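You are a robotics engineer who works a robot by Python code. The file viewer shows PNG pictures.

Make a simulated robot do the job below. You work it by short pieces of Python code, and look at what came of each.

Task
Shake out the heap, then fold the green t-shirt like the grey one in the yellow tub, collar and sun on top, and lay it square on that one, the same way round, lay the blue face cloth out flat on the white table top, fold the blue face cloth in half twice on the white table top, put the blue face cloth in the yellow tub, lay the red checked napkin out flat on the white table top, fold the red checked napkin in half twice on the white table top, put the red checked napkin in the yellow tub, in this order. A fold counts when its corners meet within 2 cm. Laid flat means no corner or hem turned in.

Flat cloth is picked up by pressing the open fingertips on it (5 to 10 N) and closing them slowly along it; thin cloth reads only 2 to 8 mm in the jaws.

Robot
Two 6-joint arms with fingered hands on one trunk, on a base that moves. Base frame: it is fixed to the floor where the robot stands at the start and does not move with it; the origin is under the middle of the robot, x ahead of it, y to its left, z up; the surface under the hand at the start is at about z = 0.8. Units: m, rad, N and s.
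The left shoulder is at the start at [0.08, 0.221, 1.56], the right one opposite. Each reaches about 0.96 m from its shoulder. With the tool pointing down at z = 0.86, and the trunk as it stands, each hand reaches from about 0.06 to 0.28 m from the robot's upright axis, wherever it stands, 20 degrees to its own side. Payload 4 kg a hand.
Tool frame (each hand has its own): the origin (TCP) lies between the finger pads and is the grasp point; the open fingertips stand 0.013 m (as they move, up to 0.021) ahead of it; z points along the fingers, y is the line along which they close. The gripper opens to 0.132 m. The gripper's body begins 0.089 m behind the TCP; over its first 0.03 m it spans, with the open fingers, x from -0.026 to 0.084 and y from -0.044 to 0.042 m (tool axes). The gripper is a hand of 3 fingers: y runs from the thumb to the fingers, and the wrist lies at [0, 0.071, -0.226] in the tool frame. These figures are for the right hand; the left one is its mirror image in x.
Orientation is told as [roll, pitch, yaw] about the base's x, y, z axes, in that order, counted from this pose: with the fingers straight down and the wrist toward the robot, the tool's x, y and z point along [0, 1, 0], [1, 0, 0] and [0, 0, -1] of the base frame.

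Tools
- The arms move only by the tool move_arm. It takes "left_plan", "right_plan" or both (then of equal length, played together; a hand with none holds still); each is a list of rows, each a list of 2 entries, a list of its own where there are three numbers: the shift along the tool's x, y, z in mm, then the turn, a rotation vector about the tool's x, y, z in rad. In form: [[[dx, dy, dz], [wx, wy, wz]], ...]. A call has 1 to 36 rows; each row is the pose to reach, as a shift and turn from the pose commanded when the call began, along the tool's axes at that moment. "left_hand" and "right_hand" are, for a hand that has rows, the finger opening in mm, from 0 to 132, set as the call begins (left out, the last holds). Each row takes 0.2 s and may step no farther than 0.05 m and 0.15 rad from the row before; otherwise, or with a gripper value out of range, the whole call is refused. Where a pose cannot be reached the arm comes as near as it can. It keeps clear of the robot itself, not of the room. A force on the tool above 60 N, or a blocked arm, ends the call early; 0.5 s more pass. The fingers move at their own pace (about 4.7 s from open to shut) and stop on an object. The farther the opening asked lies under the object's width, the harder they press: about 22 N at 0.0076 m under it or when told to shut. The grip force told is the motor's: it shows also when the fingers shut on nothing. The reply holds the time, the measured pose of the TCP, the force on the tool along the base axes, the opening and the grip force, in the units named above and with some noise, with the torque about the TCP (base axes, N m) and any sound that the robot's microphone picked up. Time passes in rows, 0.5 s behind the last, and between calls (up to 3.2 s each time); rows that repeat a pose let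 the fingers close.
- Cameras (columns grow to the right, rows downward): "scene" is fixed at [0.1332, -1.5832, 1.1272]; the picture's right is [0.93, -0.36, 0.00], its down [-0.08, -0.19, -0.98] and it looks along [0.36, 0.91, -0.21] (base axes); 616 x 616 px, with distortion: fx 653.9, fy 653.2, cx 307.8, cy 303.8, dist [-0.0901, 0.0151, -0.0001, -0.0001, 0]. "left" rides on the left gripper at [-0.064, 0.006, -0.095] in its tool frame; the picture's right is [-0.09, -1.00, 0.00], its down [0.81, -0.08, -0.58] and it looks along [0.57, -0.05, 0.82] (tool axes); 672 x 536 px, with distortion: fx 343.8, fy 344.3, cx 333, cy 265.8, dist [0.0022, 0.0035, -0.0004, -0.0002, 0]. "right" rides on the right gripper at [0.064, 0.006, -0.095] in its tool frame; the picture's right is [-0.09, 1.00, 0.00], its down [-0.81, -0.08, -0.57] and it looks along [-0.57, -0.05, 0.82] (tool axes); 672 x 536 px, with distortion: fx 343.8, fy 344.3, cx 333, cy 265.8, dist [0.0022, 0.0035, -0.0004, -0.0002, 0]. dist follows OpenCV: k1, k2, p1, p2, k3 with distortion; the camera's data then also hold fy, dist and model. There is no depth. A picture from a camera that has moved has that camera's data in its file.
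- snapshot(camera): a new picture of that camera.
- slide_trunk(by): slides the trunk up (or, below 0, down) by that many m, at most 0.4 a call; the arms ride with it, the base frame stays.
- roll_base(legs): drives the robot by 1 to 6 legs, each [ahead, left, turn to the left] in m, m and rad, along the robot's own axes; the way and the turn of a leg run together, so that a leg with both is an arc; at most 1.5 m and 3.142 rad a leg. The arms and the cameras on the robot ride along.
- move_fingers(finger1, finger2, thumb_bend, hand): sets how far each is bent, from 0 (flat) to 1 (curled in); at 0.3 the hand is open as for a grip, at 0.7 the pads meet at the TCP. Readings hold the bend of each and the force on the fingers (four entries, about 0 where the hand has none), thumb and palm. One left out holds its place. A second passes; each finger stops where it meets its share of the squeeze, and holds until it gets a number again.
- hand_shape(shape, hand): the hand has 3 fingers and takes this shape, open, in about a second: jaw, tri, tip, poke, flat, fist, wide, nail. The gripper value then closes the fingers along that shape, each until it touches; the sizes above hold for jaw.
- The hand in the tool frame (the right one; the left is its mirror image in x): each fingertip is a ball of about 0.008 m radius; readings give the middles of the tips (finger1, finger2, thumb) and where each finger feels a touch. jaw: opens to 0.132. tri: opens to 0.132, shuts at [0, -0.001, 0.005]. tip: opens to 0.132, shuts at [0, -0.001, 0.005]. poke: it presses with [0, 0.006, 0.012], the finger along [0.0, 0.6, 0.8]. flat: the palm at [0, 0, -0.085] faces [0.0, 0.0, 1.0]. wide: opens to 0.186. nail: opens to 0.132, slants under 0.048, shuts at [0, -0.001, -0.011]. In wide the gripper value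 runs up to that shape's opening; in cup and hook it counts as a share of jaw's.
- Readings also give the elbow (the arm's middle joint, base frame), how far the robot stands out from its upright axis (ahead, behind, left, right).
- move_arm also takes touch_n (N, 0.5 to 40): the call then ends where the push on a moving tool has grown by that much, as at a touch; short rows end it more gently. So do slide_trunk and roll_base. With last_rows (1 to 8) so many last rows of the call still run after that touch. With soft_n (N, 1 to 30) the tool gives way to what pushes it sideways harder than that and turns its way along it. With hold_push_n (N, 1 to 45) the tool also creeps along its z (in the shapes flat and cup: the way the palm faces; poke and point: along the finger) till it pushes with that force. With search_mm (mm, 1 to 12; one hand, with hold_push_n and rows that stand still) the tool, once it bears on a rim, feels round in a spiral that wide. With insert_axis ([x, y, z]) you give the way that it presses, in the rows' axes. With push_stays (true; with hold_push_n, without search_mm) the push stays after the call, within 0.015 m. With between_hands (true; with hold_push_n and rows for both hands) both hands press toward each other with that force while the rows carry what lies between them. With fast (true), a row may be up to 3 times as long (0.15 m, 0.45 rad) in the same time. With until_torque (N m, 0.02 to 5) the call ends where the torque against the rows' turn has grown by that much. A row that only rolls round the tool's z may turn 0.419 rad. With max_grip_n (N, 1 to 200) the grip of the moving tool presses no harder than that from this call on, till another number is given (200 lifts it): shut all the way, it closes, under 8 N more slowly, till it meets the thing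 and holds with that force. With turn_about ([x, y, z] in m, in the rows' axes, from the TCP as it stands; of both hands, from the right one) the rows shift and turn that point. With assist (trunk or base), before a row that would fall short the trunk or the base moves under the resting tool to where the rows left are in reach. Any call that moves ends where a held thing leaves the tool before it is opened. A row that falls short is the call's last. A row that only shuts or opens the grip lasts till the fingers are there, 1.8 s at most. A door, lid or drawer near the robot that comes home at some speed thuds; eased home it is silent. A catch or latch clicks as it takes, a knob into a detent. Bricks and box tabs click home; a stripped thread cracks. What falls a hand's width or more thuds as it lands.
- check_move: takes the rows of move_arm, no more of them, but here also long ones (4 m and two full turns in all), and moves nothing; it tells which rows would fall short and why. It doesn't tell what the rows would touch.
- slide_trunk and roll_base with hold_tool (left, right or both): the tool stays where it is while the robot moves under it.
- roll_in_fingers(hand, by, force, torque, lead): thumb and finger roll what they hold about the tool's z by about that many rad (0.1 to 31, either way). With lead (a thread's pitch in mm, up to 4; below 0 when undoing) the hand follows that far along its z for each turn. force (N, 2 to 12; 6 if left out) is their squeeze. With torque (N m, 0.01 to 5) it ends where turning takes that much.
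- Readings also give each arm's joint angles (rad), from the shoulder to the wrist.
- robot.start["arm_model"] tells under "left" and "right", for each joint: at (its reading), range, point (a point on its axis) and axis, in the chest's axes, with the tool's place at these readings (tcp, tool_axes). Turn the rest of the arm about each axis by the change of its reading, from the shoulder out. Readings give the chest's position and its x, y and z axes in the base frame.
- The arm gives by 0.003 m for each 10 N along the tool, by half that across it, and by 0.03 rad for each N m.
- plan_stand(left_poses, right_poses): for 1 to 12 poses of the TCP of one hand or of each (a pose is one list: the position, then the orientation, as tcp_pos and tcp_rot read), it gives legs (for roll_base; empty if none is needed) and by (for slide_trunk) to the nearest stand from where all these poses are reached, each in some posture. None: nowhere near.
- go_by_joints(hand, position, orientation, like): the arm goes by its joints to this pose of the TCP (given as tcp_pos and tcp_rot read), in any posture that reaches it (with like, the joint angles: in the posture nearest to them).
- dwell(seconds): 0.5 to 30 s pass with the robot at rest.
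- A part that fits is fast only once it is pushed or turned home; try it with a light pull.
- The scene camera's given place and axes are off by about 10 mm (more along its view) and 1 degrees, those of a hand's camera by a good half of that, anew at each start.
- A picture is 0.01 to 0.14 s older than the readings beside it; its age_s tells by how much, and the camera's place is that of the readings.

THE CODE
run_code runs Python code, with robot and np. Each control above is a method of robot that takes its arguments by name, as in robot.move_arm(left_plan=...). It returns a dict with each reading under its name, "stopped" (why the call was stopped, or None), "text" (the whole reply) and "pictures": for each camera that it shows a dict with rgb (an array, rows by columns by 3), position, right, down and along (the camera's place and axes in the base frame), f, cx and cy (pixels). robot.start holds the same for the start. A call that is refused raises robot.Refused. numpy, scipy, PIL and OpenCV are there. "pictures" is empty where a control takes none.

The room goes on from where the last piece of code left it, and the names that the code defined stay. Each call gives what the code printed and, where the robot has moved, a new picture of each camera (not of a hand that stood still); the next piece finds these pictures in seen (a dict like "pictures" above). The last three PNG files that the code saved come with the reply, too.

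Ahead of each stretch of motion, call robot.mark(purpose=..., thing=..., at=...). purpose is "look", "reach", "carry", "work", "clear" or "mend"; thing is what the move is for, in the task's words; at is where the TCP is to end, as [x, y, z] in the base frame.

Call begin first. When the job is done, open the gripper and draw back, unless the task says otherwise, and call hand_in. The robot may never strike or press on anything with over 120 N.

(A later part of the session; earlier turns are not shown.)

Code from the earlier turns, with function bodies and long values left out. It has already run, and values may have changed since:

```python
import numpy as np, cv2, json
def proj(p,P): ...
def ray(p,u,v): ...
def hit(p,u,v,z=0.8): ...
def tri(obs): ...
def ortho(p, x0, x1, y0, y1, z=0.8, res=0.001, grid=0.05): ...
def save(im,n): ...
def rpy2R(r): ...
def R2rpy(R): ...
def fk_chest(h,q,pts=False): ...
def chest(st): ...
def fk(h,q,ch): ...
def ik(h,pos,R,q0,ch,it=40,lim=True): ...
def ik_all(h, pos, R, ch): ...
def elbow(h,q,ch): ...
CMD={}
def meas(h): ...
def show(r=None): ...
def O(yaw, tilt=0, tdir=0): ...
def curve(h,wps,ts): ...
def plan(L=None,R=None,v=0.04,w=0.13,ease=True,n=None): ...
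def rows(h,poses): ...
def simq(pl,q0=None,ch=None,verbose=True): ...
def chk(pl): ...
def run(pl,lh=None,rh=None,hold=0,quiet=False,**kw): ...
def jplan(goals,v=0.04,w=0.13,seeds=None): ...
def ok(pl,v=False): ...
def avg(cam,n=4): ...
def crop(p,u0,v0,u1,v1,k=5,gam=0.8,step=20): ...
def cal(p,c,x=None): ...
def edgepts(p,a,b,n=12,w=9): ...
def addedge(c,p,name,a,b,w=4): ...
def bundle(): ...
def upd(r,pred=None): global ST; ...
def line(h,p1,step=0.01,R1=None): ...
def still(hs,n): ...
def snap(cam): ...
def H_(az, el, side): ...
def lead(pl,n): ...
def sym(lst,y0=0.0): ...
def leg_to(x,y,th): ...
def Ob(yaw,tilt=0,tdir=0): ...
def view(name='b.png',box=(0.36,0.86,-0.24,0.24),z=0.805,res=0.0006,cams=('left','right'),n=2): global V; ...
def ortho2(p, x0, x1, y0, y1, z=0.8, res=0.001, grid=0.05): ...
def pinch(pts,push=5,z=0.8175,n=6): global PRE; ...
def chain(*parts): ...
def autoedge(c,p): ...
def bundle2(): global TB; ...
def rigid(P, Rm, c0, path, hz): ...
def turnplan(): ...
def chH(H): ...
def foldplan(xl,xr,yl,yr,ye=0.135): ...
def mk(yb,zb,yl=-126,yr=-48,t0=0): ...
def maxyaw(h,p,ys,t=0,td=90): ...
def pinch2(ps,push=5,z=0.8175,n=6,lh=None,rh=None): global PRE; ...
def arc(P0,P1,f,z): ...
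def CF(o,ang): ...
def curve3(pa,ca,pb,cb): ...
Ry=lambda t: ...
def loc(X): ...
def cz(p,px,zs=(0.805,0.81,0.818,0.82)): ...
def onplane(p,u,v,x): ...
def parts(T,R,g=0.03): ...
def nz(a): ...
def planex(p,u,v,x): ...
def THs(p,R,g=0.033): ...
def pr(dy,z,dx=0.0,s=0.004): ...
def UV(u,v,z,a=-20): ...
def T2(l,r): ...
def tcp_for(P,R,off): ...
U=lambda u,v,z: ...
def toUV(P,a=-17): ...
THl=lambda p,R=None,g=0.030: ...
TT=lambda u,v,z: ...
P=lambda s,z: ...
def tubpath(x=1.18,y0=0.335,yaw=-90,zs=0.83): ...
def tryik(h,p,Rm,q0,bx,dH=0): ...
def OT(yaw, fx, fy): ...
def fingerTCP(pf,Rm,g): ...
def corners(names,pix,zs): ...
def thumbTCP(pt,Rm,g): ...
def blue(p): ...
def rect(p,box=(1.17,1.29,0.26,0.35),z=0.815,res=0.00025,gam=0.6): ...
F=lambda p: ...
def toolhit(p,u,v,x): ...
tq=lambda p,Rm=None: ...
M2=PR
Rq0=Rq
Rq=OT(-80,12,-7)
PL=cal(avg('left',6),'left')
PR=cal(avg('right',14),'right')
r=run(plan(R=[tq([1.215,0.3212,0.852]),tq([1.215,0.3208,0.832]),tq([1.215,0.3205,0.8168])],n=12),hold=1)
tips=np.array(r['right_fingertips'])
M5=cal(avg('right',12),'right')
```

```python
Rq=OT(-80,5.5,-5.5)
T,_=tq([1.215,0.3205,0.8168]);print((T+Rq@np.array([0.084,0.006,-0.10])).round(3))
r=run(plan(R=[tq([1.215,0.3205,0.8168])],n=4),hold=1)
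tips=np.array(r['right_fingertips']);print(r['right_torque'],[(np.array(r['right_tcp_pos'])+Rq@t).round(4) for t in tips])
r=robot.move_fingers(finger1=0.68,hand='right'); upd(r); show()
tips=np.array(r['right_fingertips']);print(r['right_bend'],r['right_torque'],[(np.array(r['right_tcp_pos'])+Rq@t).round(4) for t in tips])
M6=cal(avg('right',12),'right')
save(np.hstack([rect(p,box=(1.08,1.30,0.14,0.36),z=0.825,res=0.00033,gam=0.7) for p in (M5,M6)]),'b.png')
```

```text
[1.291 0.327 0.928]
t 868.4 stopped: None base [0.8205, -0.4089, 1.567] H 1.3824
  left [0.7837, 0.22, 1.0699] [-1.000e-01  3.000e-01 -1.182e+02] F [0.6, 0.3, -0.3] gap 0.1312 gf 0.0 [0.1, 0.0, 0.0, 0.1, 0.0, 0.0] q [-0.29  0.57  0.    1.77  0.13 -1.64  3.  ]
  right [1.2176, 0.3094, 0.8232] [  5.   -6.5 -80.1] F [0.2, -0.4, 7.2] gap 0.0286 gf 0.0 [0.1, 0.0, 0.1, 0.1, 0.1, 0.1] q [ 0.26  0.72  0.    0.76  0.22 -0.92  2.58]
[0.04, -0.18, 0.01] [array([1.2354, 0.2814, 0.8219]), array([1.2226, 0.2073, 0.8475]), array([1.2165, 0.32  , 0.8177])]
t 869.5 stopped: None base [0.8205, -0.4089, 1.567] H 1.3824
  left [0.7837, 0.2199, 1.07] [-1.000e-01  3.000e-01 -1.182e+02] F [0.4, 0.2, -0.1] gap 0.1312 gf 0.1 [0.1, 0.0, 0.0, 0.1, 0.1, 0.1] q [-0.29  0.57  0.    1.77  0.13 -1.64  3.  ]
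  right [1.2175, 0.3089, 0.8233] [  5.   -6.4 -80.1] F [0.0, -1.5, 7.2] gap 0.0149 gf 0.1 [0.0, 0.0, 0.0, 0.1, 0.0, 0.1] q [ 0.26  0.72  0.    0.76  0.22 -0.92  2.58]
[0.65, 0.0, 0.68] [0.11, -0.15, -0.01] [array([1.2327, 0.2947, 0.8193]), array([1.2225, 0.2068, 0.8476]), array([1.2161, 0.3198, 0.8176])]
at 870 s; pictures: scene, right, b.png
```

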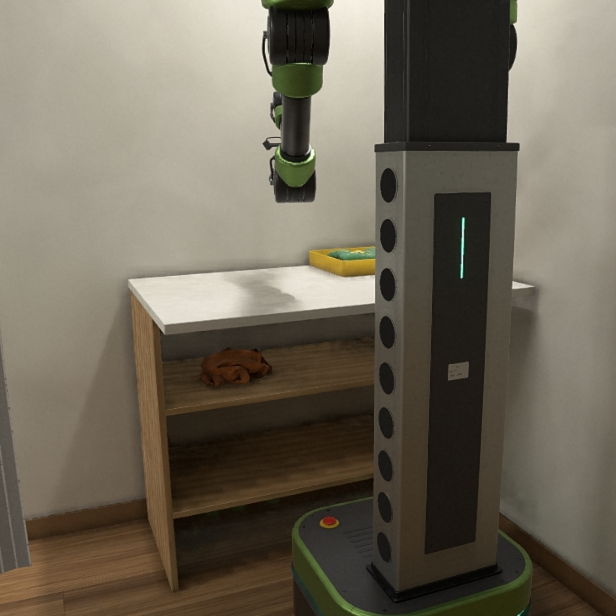

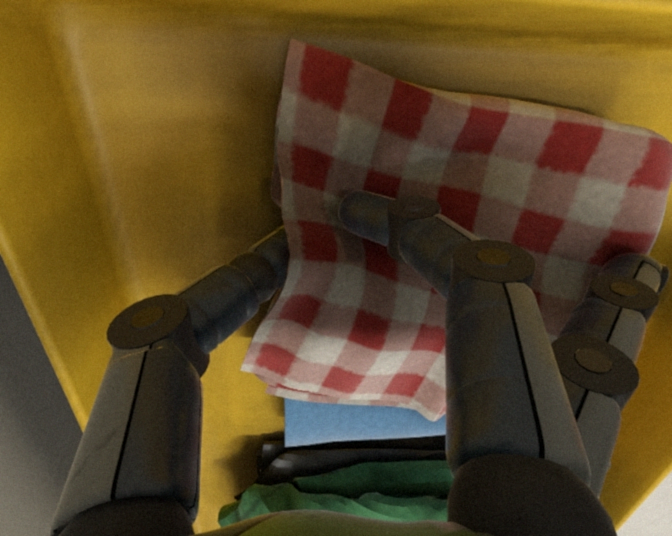

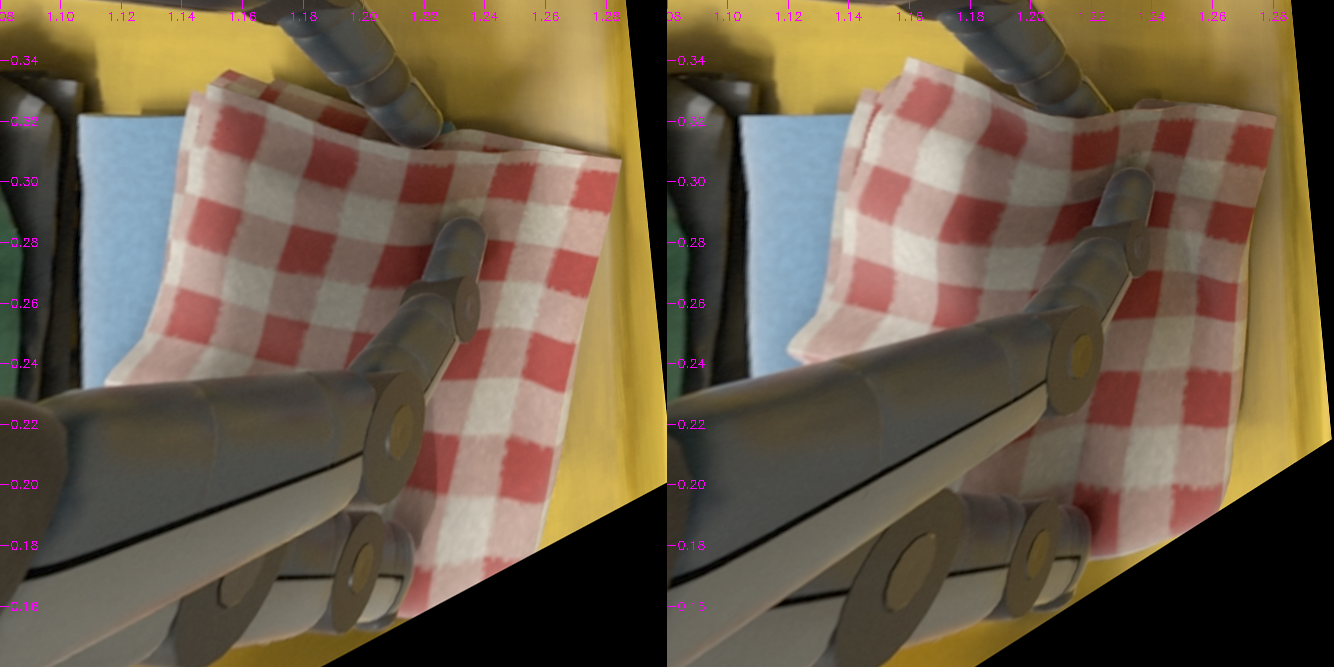

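```python
Te=tq([1.205,0.333,0.868],OT(-66,10,-1))
robot.mark(purpose="clear",thing="blue face cloth",at=[float(x) for x in Te[0]])
pl=plan(R=[tq([1.215,0.322,0.828]),tq([1.213,0.330,0.846],OT(-77,8,-3)),Te],v=0.009,w=0.06)
pl['right']=[CMD['right']]*2+pl['right']
r=run(pl)
PL=cal(avg('left',8),'left'); PR=cal(avg('right',16),'right')
save(rect(PR,box=(1.12,1.28,0.25,0.36),z=0.815,res=0.00014,gam=0.5),'a.png')
save(crop(PL,440,310,560,420,8,0.7),'l.png')
```

```text
t 872.1 stopped: stopped in row 10 (right hand): the held thing left the tool; the commanded pose is now the measured one base [0.8205, -0.4089, 1.567] H 1.3824
  left [0.7839, 0.2203, 1.0699] [-1.000e-01  2.000e-01 -1.182e+02] F [0.1, -0.2, -0.2] gap 0.1312 gf 0.0 [0.0, 0.0, 0.0, 0.1, 0.0, 0.0] q [-0.29  0.57  0.    1.77  0.13 -1.64  3.  ]
  right [1.2112, 0.3205, 0.8646] [  8.2  -4.8 -68.9] F [-0.8, -0.3, 0.4] gap 0.0117 gf 0.1 [0.0, 0.1, 0.0, 0.1, 0.1, 0.0] q [ 0.26  0.68  0.    0.94  0.29 -1.06  2.39]
at 872 s; pictures: scene, right, a.png, l.png
```

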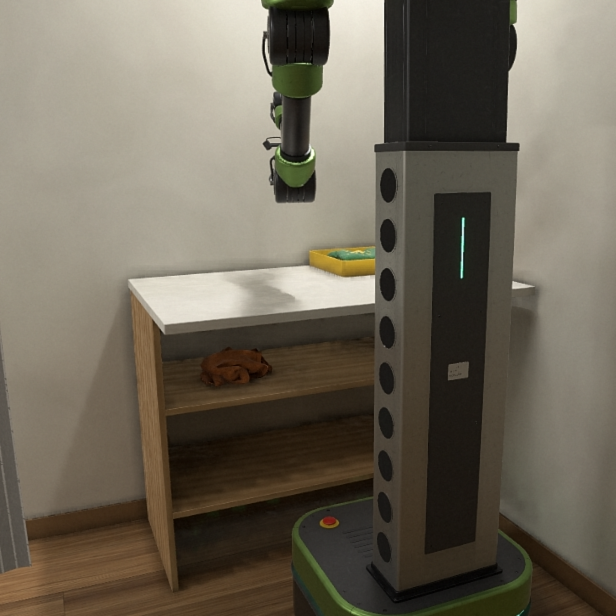

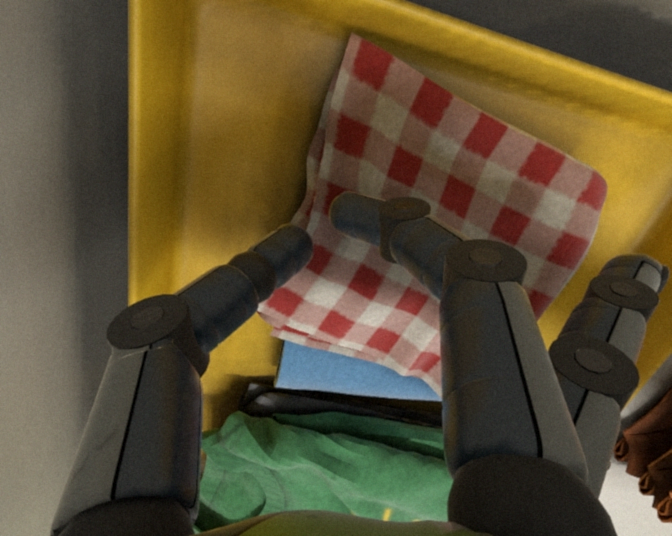

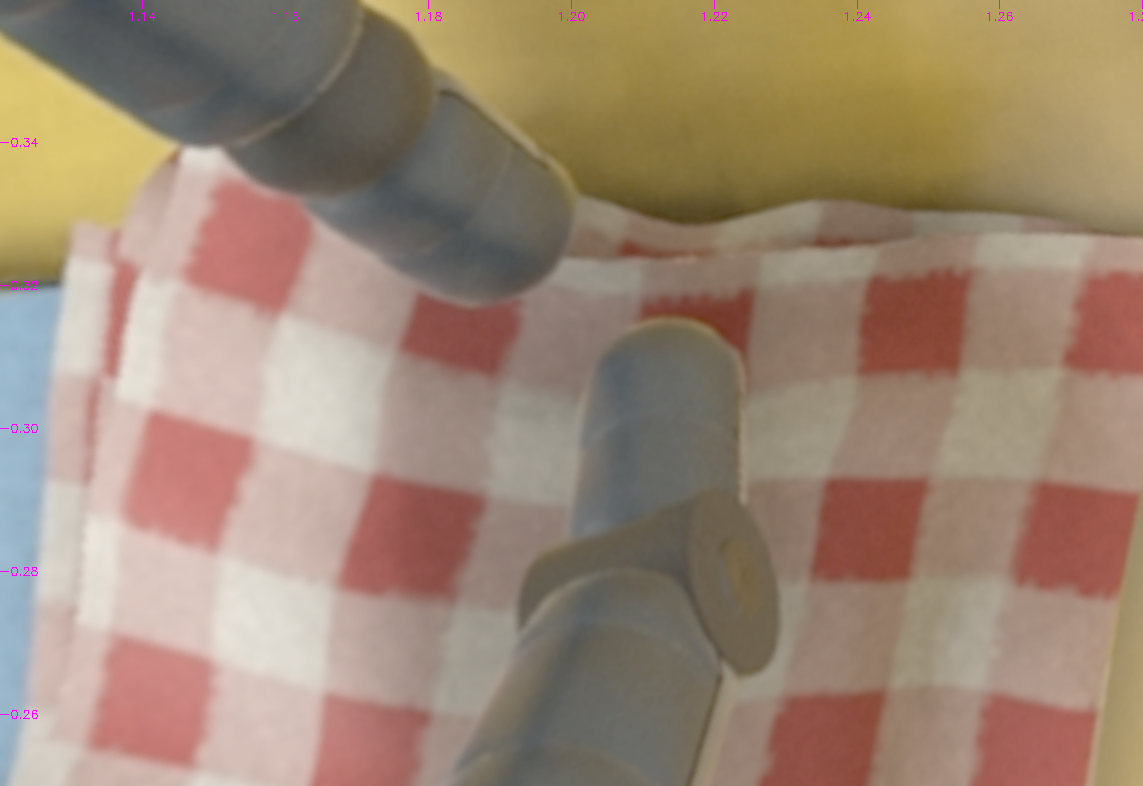

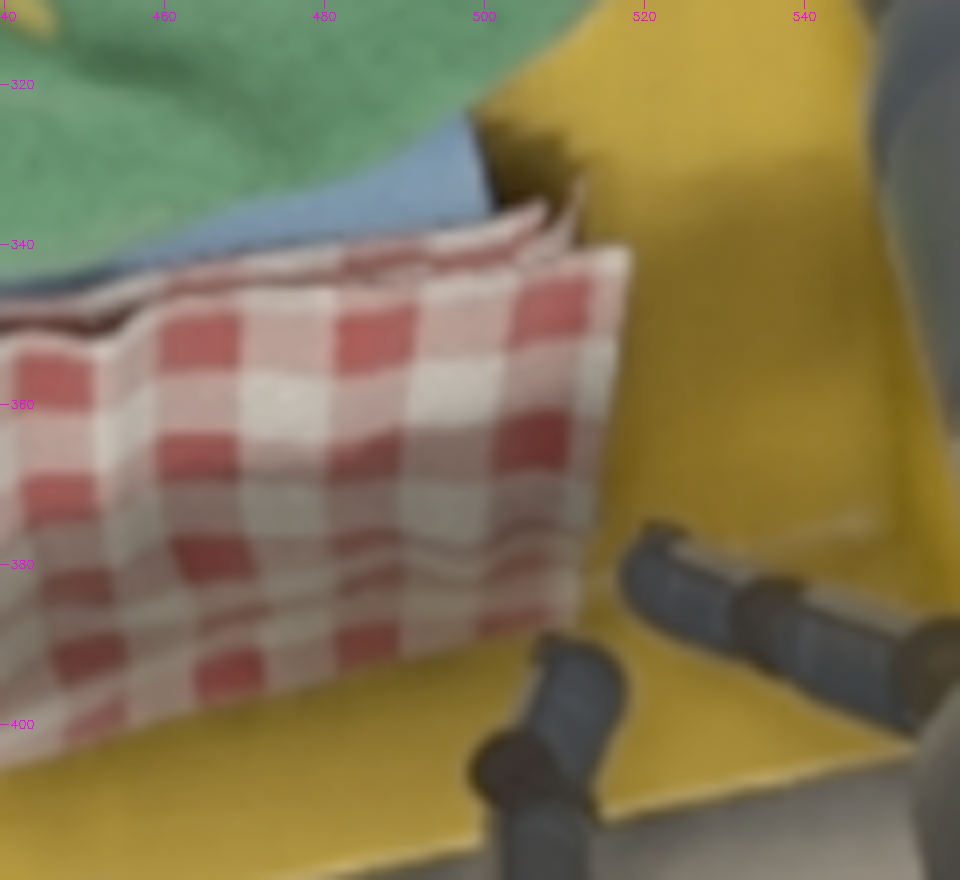

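```python
M7=PR
Rq=OT(-84,26,-10)
T,_=tq([1.256,0.308,0.818])
print({n:(T+Rq@np.array(v)).round(3).tolist() for n,v in [('knuck',[0,-0.04,-0.046]),('body2',[0.028,-0.046,-0.138]),('cam',[0.084,0.006,-0.10]),('wrist',[0,0.071,-0.226]),('f1',[0.011,0.103,-0.013]),('f2',[-0.012,0.103,-0.013])]})
pl=plan(R=[tq([1.232,0.325,0.876],OT(-76,18,-5)),tq([1.254,0.310,0.862])],v=0.010,w=0.06)
if ok(pl,True):
    robot.mark(purpose="mend",thing="red checked napkin",at=[float(x) for x in tq([1.256,0.288,0.818])[0]])
    r=robot.move_fingers(finger1=0.0,hand='right'); upd(r)
    r=run(pl); print(r['right_bend'])
    PL=cal(avg('left',8),'left'); PR=cal(avg('right',16),'right')
    save(rect(PR,box=(1.08,1.30,0.14,0.37),z=0.828,res=0.00022,gam=0.7),'a.png')
```

```text
{'knuck': [1.233, 0.343, 0.856], 'body2': [1.218, 0.368, 0.948], 'cam': [1.287, 0.319, 0.949], 'wrist': [1.161, 0.265, 1.039], 'f1': [1.265, 0.199, 0.862], 'f2': [1.245, 0.196, 0.852]}
right 9 rows err 0.0001 0.000 elbow z 1.12 jump 0.07 qmin [ 0.18  0.69  0.    0.88 -0.24 -1.06  2.41] qmax [ 0.25  0.7   0.    0.96  0.26 -1.    2.77]
t 875.8 stopped: None base [0.8205, -0.4089, 1.567] H 1.3824
  left [0.7839, 0.2203, 1.0698] [-1.000e-01  2.000e-01 -1.182e+02] F [0.2, -0.3, -0.1] gap 0.1312 gf 0.1 [0.1, 0.0, 0.0, 0.1, 0.0, 0.0] q [-0.29  0.57  0.    1.77  0.13 -1.64  3.  ]
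  right [1.2531, 0.2979, 0.8677] [ 25.2 -11.9 -86.7] F [-0.7, -0.6, 1.4] gap 0.103 gf 0.0 [0.0, 0.0, 0.1, 0.1, 0.0, 0.1] q [ 0.19  0.67  0.    0.94 -0.23 -1.02  2.76]
[0.0, 0.0, 0.68]
at 876 s; pictures: scene, right, a.png
```

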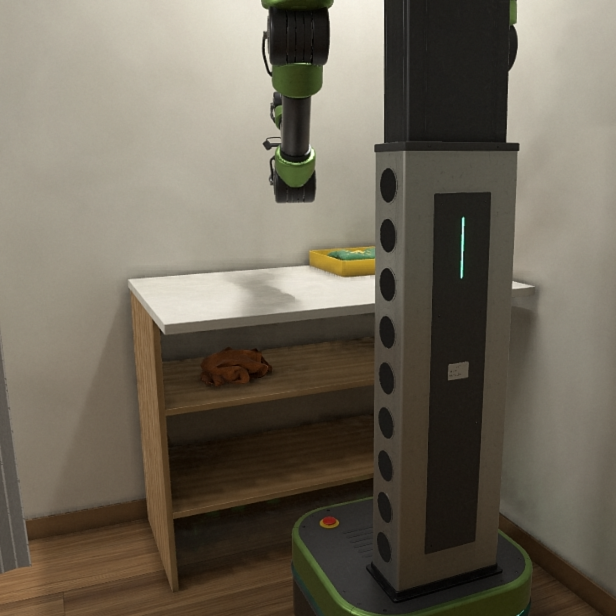

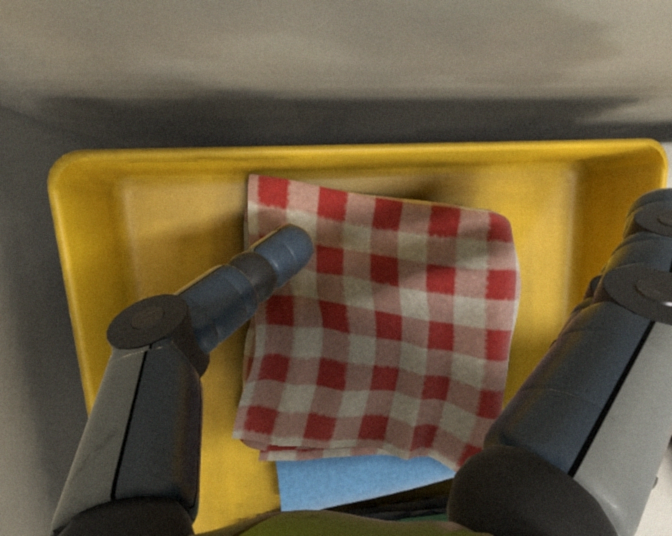

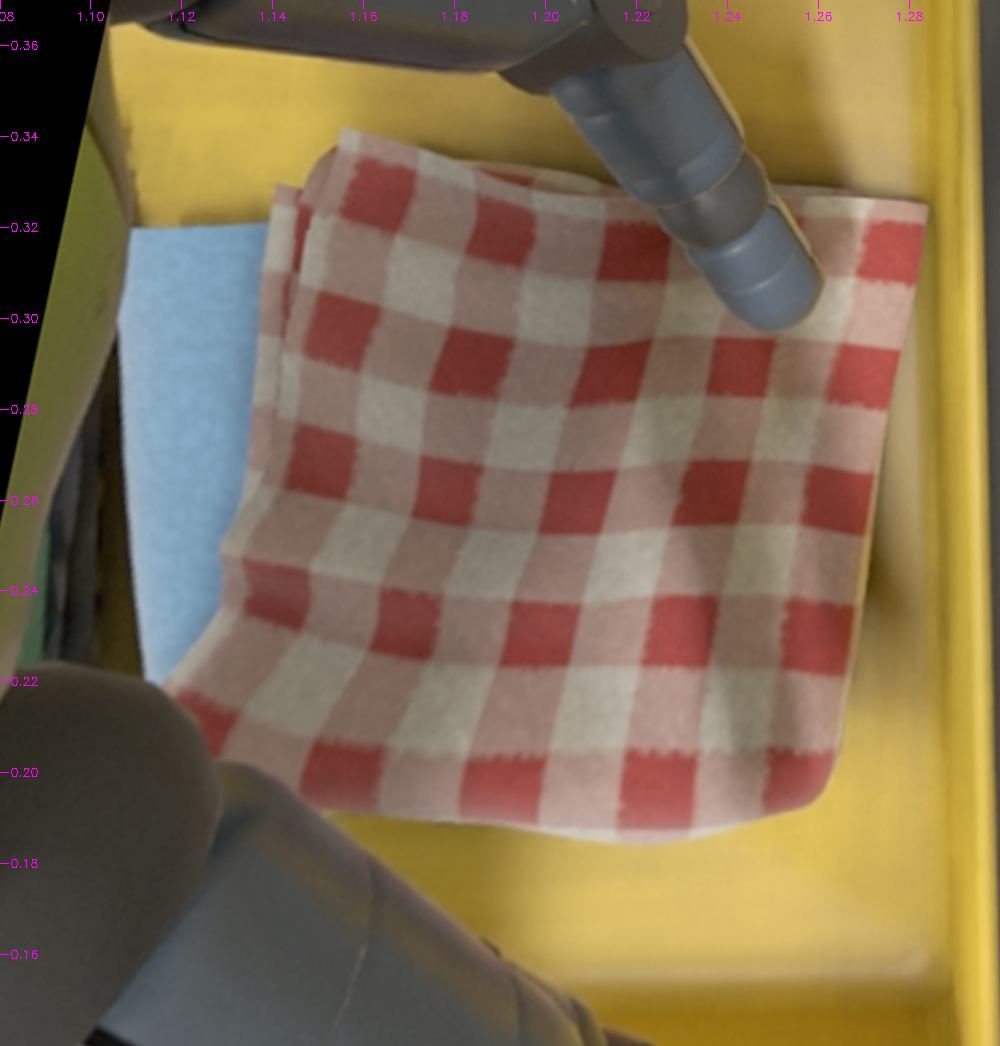

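```python
M8=PR; M8L=PL
r=run(plan(R=[tq([1.257,0.298,0.838]),tq([1.257,0.296,0.817])],v=0.009))
r=run(plan(R=[tq([1.256,0.277,0.817])],v=0.005))
PL=cal(avg('left',8),'left'); PR=cal(avg('right',16),'right')
save(rect(PR,box=(1.08,1.30,0.14,0.37),z=0.828,res=0.00022,gam=0.7),'a.png')
save(np.hstack([crop(p,470,315,540,400,8,0.7) for p in (M8L,PL)]),'l.png')
```

```text
t 877.7 stopped: None base [0.8205, -0.4089, 1.567] H 1.3824
  left [0.7839, 0.2202, 1.0699] [-1.000e-01  2.000e-01 -1.182e+02] F [0.3, -0.2, 0.1] gap 0.1312 gf 0.0 [0.0, 0.0, 0.0, 0.1, 0.0, 0.1] q [-0.29  0.57  0.    1.77  0.13 -1.64  3.  ]
  right [1.2568, 0.2839, 0.8233] [ 25.  -12.5 -86.6] F [-0.8, -1.4, 2.5] gap 0.1028 gf 0.0 [0.0, 0.0, 0.1, 0.0, 0.1, 0.0] q [ 0.2   0.65  0.    0.84 -0.24 -0.91  2.78]
t 879.3 stopped: None base [0.8205, -0.4089, 1.567] H 1.3824
  left [0.7838, 0.2202, 1.0699] [-1.000e-01  2.000e-01 -1.182e+02] F [0.3, 0.0, -0.1] gap 0.1312 gf 0.1 [0.0, 0.0, 0.1, 0.0, 0.0, 0.0] q [-0.29  0.57  0.    1.77  0.13 -1.64  3.  ]
  right [1.2552, 0.2652, 0.823] [ 25.5 -12.2 -87.1] F [-1.0, -0.8, 2.4] gap 0.1028 gf 0.1 [0.0, 0.0, 0.1, 0.1, 0.1, 0.0] q [ 0.2   0.57  0.    0.97 -0.25 -0.96  2.77]
at 879 s; pictures: scene, right, a.png, l.png
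```

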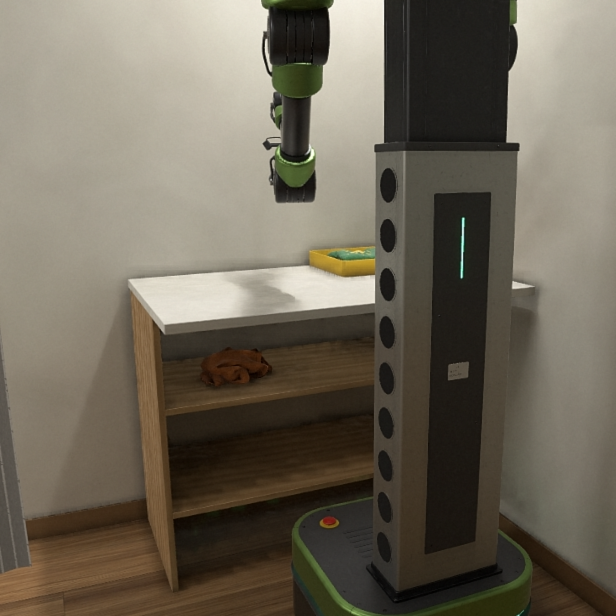

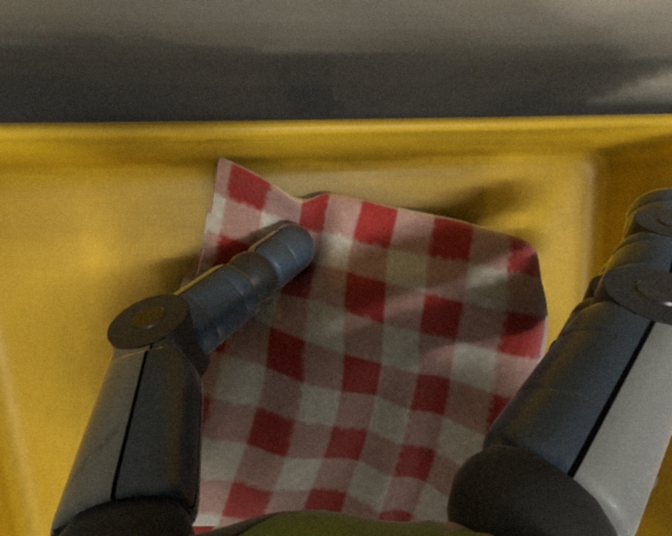

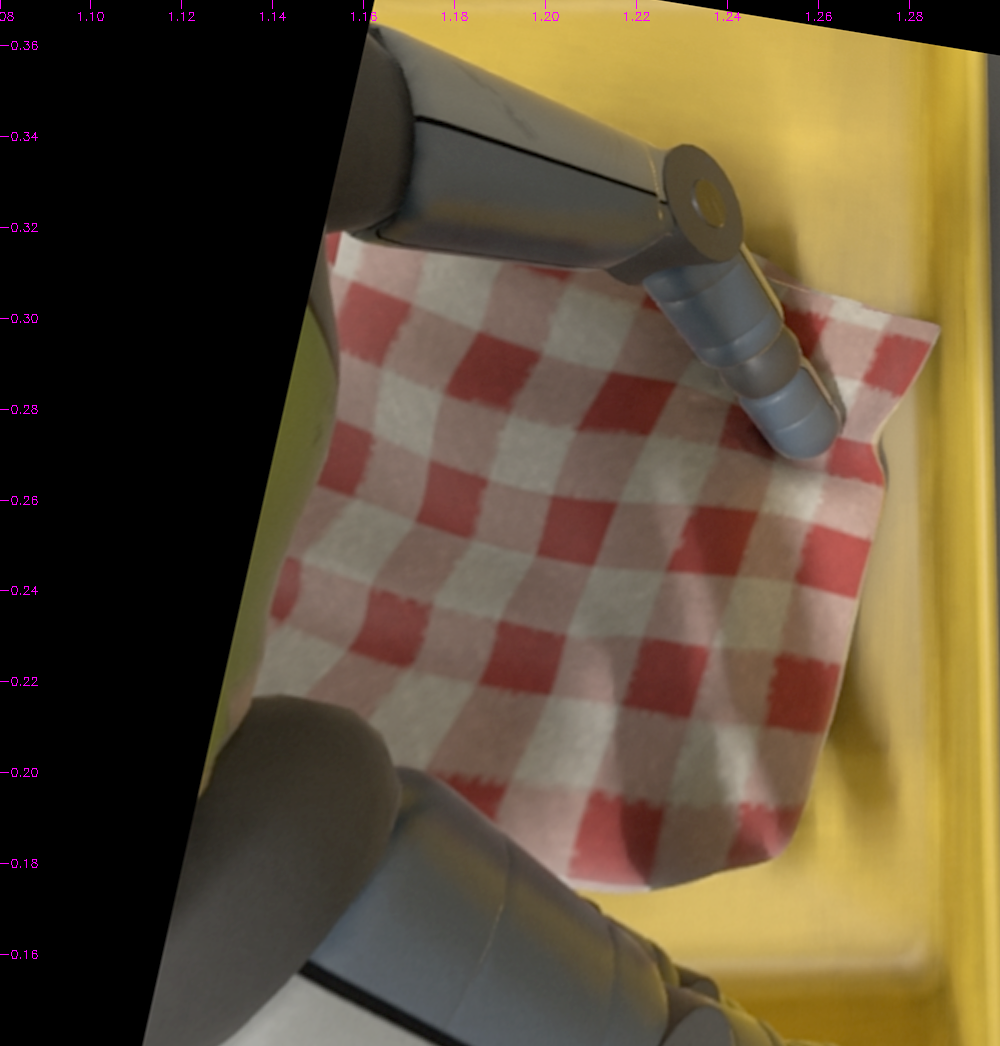

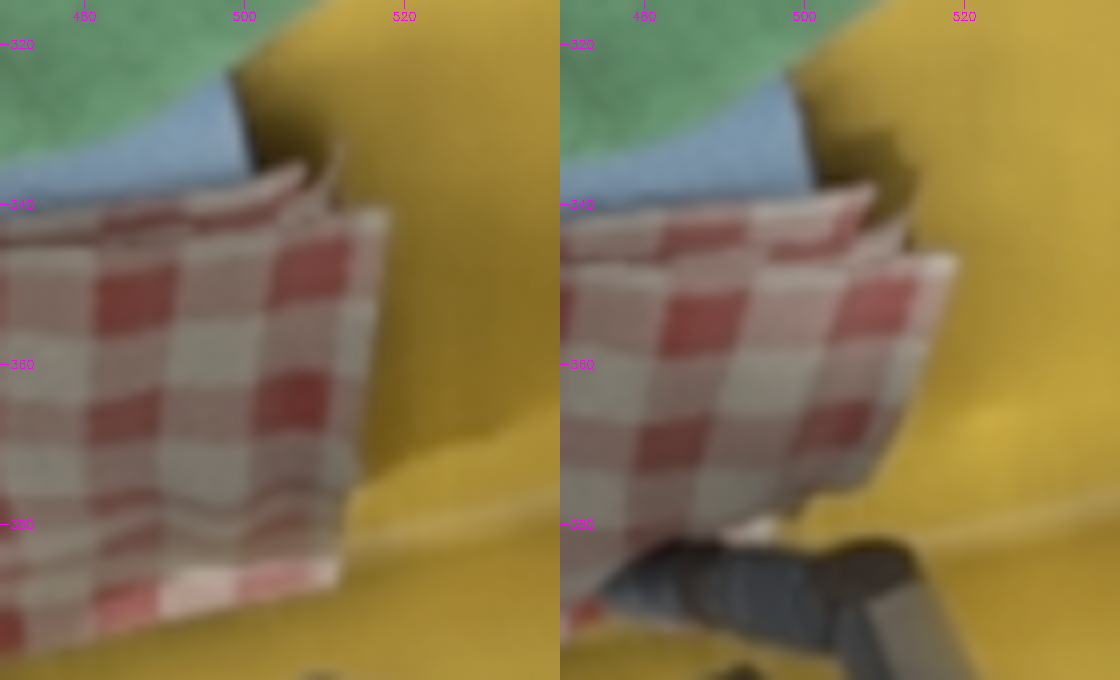

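```python
Rl=OT(-55,10,-2)
pl=plan(R=[tq([1.255,0.279,0.845]),tq([1.225,0.305,0.872],OT(-70,18,-6)),tq([1.185,0.332,0.885],Rl)],v=0.014,w=0.09)
T=pl['right'][-1][0];print({n:(T+Rl@np.array(v)).round(3).tolist() for n,v in [('body2',[0.028,-0.046,-0.138]),('cam',[0.084,0.006,-0.10])]})
robot.mark(purpose="mend",thing="red checked napkin",at=[float(x) for x in T])
r=run(pl)
PL=cal(avg('left',10),'left'); PR=cal(avg('right',20),'right')
save(rect(PR,box=(1.12,1.28,0.27,0.37),z=0.82,res=0.00014,gam=0.55),'a.png')
save(crop(PL,480,320,530,370,20,0.7,5),'l.png')
```

```text
{'body2': [1.165, 0.38, 1.024], 'cam': [1.246, 0.369, 1.0]}
t 882.0 stopped: None base [0.8205, -0.4089, 1.567] H 1.3824
  left [0.7839, 0.2203, 1.0698] [-1.000e-01  2.000e-01 -1.182e+02] F [0.3, -0.3, -0.1] gap 0.1312 gf 0.1 [0.1, 0.0, 0.0, 0.0, 0.0, 0.0] q [-0.29  0.57  0.    1.77  0.13 -1.64  3.  ]
  right [1.1914, 0.3219, 0.8903] [  7.   -7.5 -55.5] F [-0.4, -0.6, 1.2] gap 0.1028 gf 0.0 [0.0, 0.0, 0.1, 0.0, 0.1, 0.0] q [ 0.24  0.71  0.    0.97  0.37 -1.23  2.2 ]
at 882 s; pictures: scene, right, a.png, l.png
```

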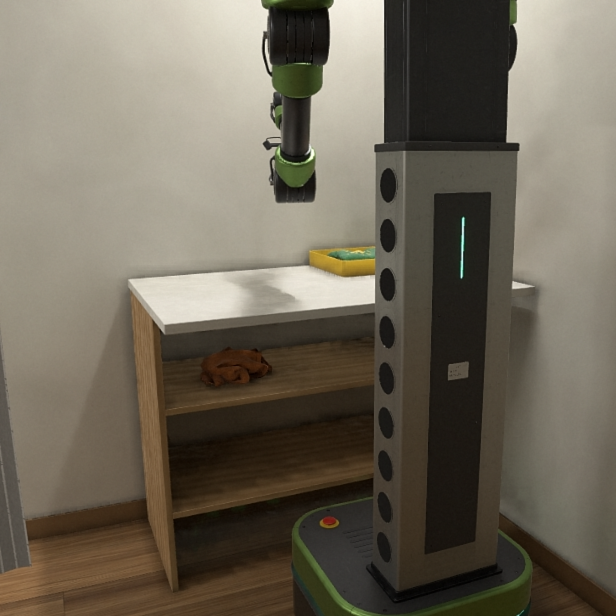

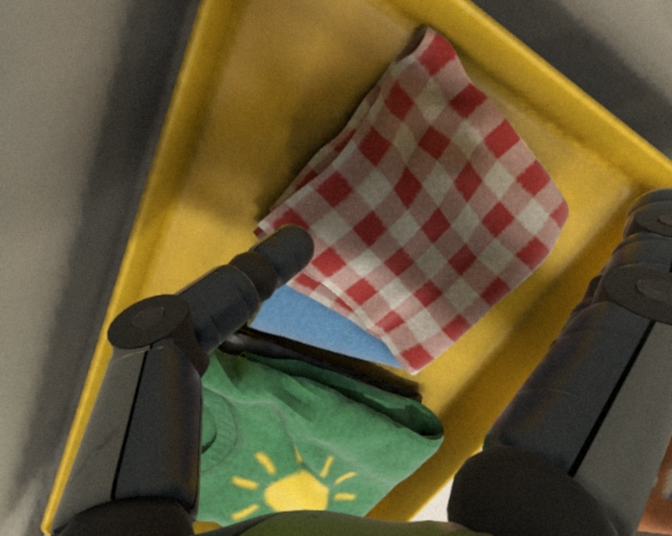

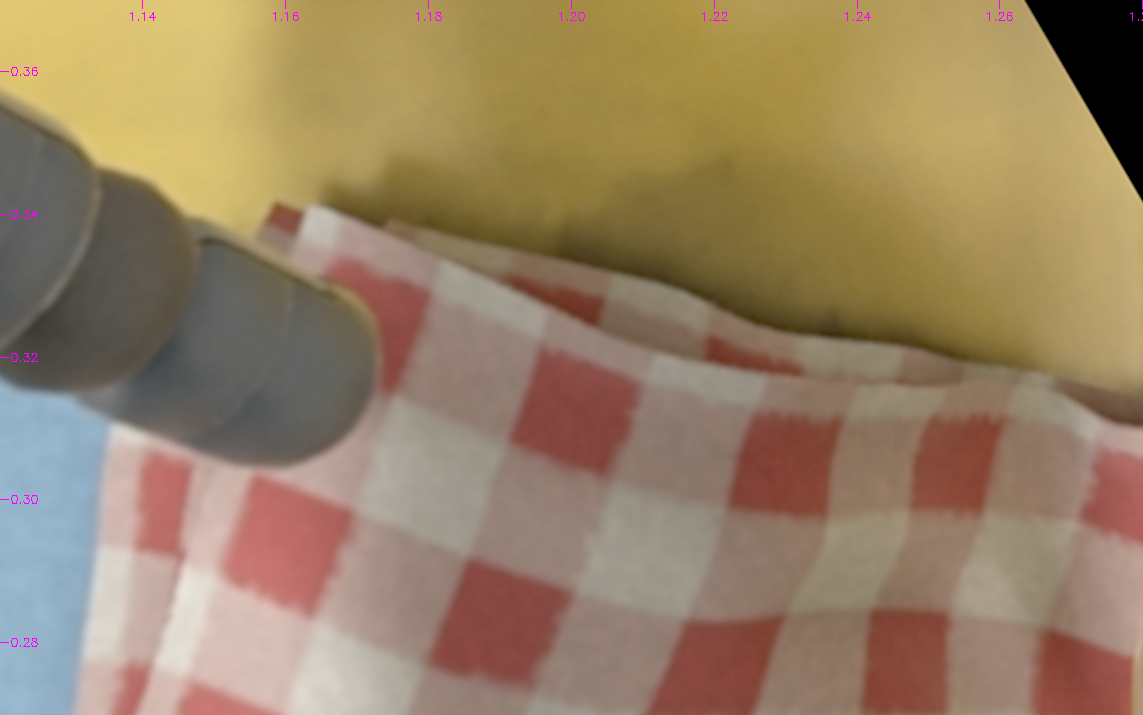

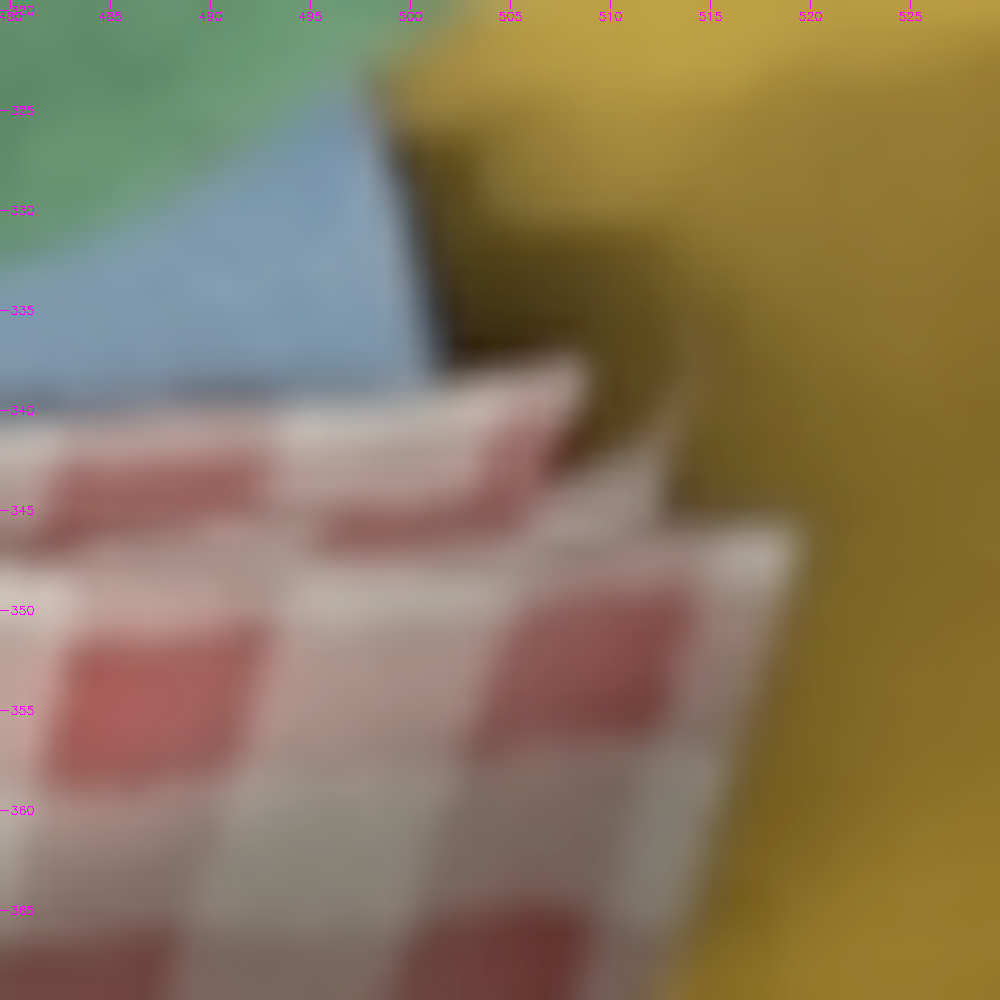

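```python
M9=PR; M9L=PL
Rq=OT(-66,10,-2)
robot.mark(purpose="mend",thing="red checked napkin",at=[float(x) for x in tq([1.190,0.3215,0.8335])[0]])
r=run(plan(R=[tq([1.210,0.326,0.858]),tq([1.211,0.3245,0.8335])],v=0.010,w=0.06),quiet=True)
Ma=cal(avg('left',6),'left')
r=run(plan(R=[tq([1.192,0.3215,0.8335])],v=0.004))
PL=cal(avg('left',10),'left'); PR=cal(avg('right',14),'right')
save(rect(PR,box=(1.09,1.29,0.25,0.37),z=0.828,res=0.00017,gam=0.6),'a.png')
save(np.hstack([crop(p,475,315,530,375,8,0.7,10) for p in (M9L,Ma,PL)]),'l.png')
```

```text
t 885.7 stopped: None base [0.8205, -0.4089, 1.567] H 1.3824
  left [0.7839, 0.2203, 1.0698] [-1.000e-01  2.000e-01 -1.182e+02] F [0.2, -0.1, 0.1] gap 0.1312 gf 0.1 [0.0, 0.1, 0.0, 0.0, 0.0, 0.0] q [-0.29  0.57  0.    1.77  0.13 -1.64  3.  ]
  right [1.197, 0.3099, 0.8379] [  8.5  -6.  -66.3] F [-0.5, -0.4, 1.7] gap 0.1028 gf 0.0 [0.1, 0.0, 0.0, 0.0, 0.1, 0.0] q [ 0.24  0.65  0.    0.92  0.3  -1.03  2.35]
at 886 s; pictures: scene, right, a.png, l.png
```

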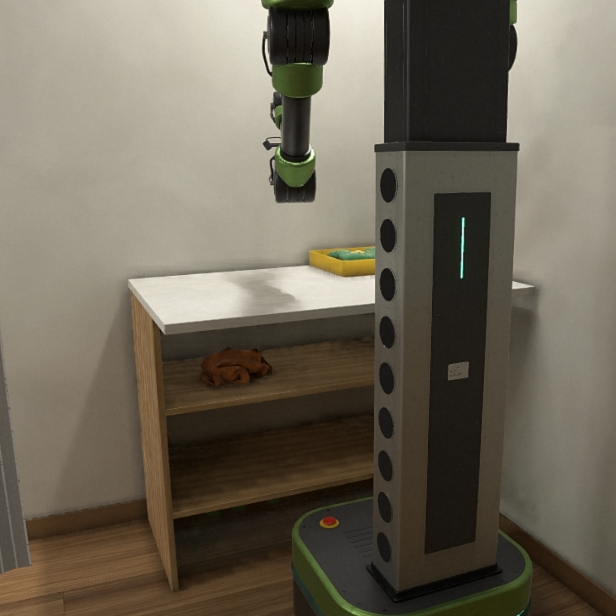

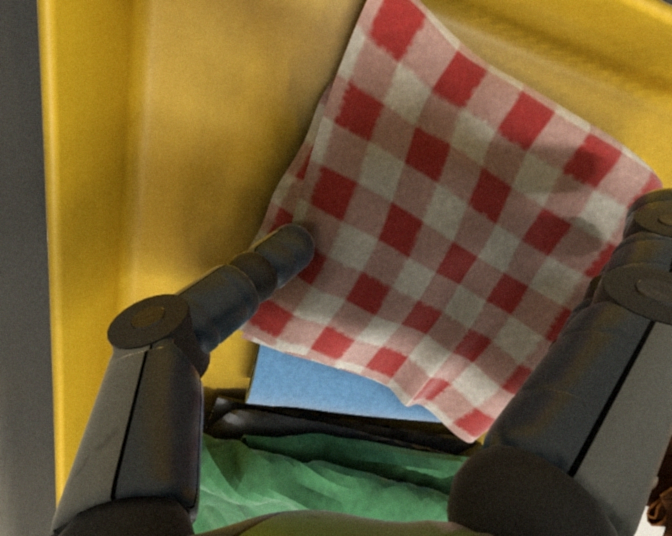

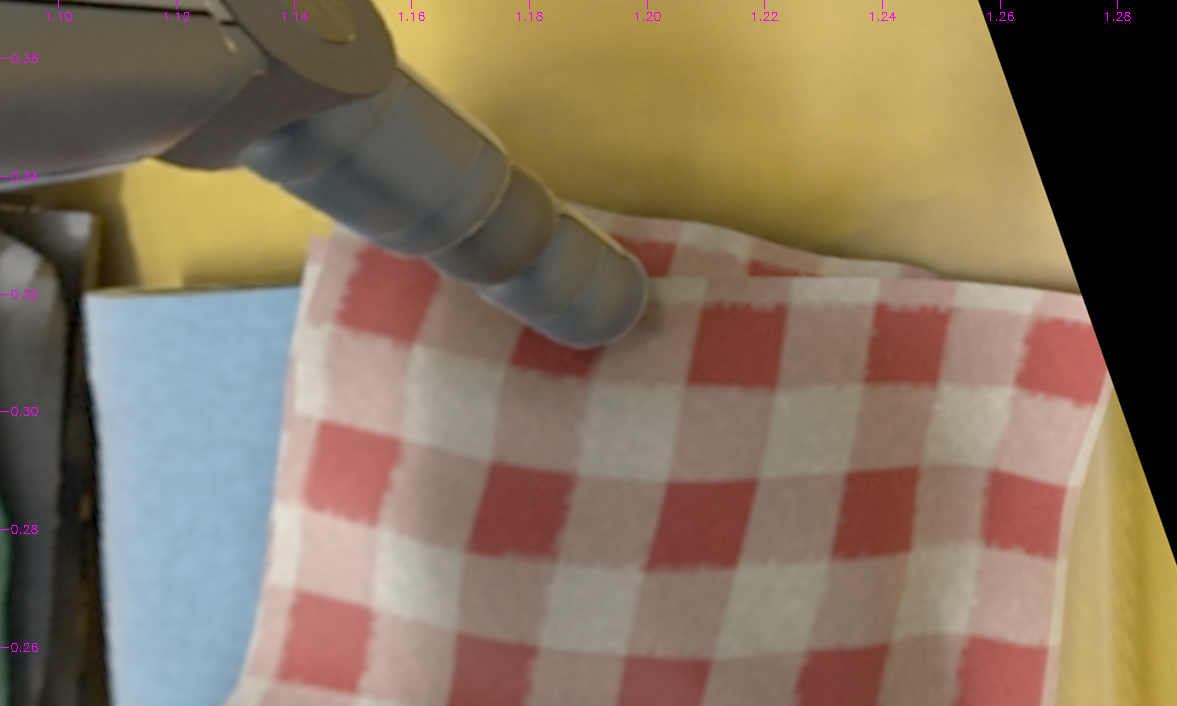

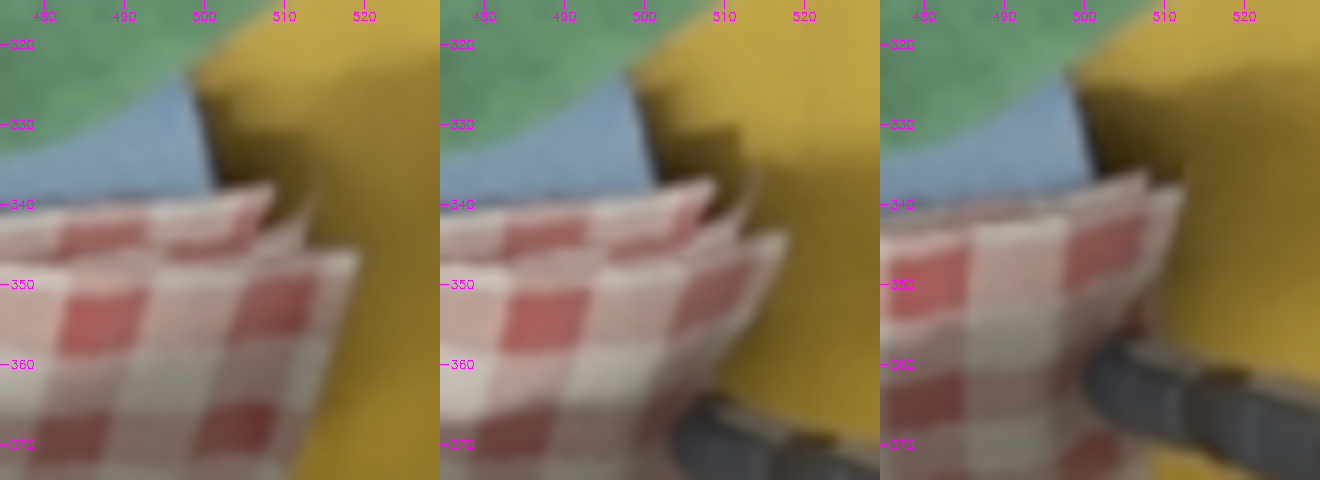

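```python
Mb=PR
r=run(plan(R=[tq([1.193,0.324,0.850]),tq([1.207,0.338,0.848]),tq([1.214,0.342,0.837])],v=0.007))
PL=cal(avg('left',10),'left'); PR=cal(avg('right',16),'right')
save(rect(PR,box=(1.12,1.29,0.28,0.37),z=0.828,res=0.00014,gam=0.55),'a.png')
save(crop(PL,475,320,535,400,11,0.7,10),'l.png')
save(crop(PR,230,130,400,380,4,0.6,20),'b.png')
```

```text
t 888.0 stopped: None base [0.8205, -0.4089, 1.567] H 1.3824
  left [0.784, 0.2203, 1.0698] [-1.000e-01  2.000e-01 -1.182e+02] F [0.4, 0.0, 0.0] gap 0.1312 gf 0.1 [0.0, 0.0, 0.0, 0.0, 0.0, 0.0] q [-0.29  0.57  0.    1.77  0.13 -1.64  3.  ]
  right [1.2185, 0.3305, 0.842] [  8.   -5.7 -66.3] F [-0.9, -1.3, 0.9] gap 0.1028 gf 0.0 [0.0, 0.1, 0.0, 0.1, 0.0, 0.1] q [ 0.26  0.76  0.    0.74  0.34 -0.97  2.29]
at 888 s; pictures: scene, right, a.png, l.png, b.png
```

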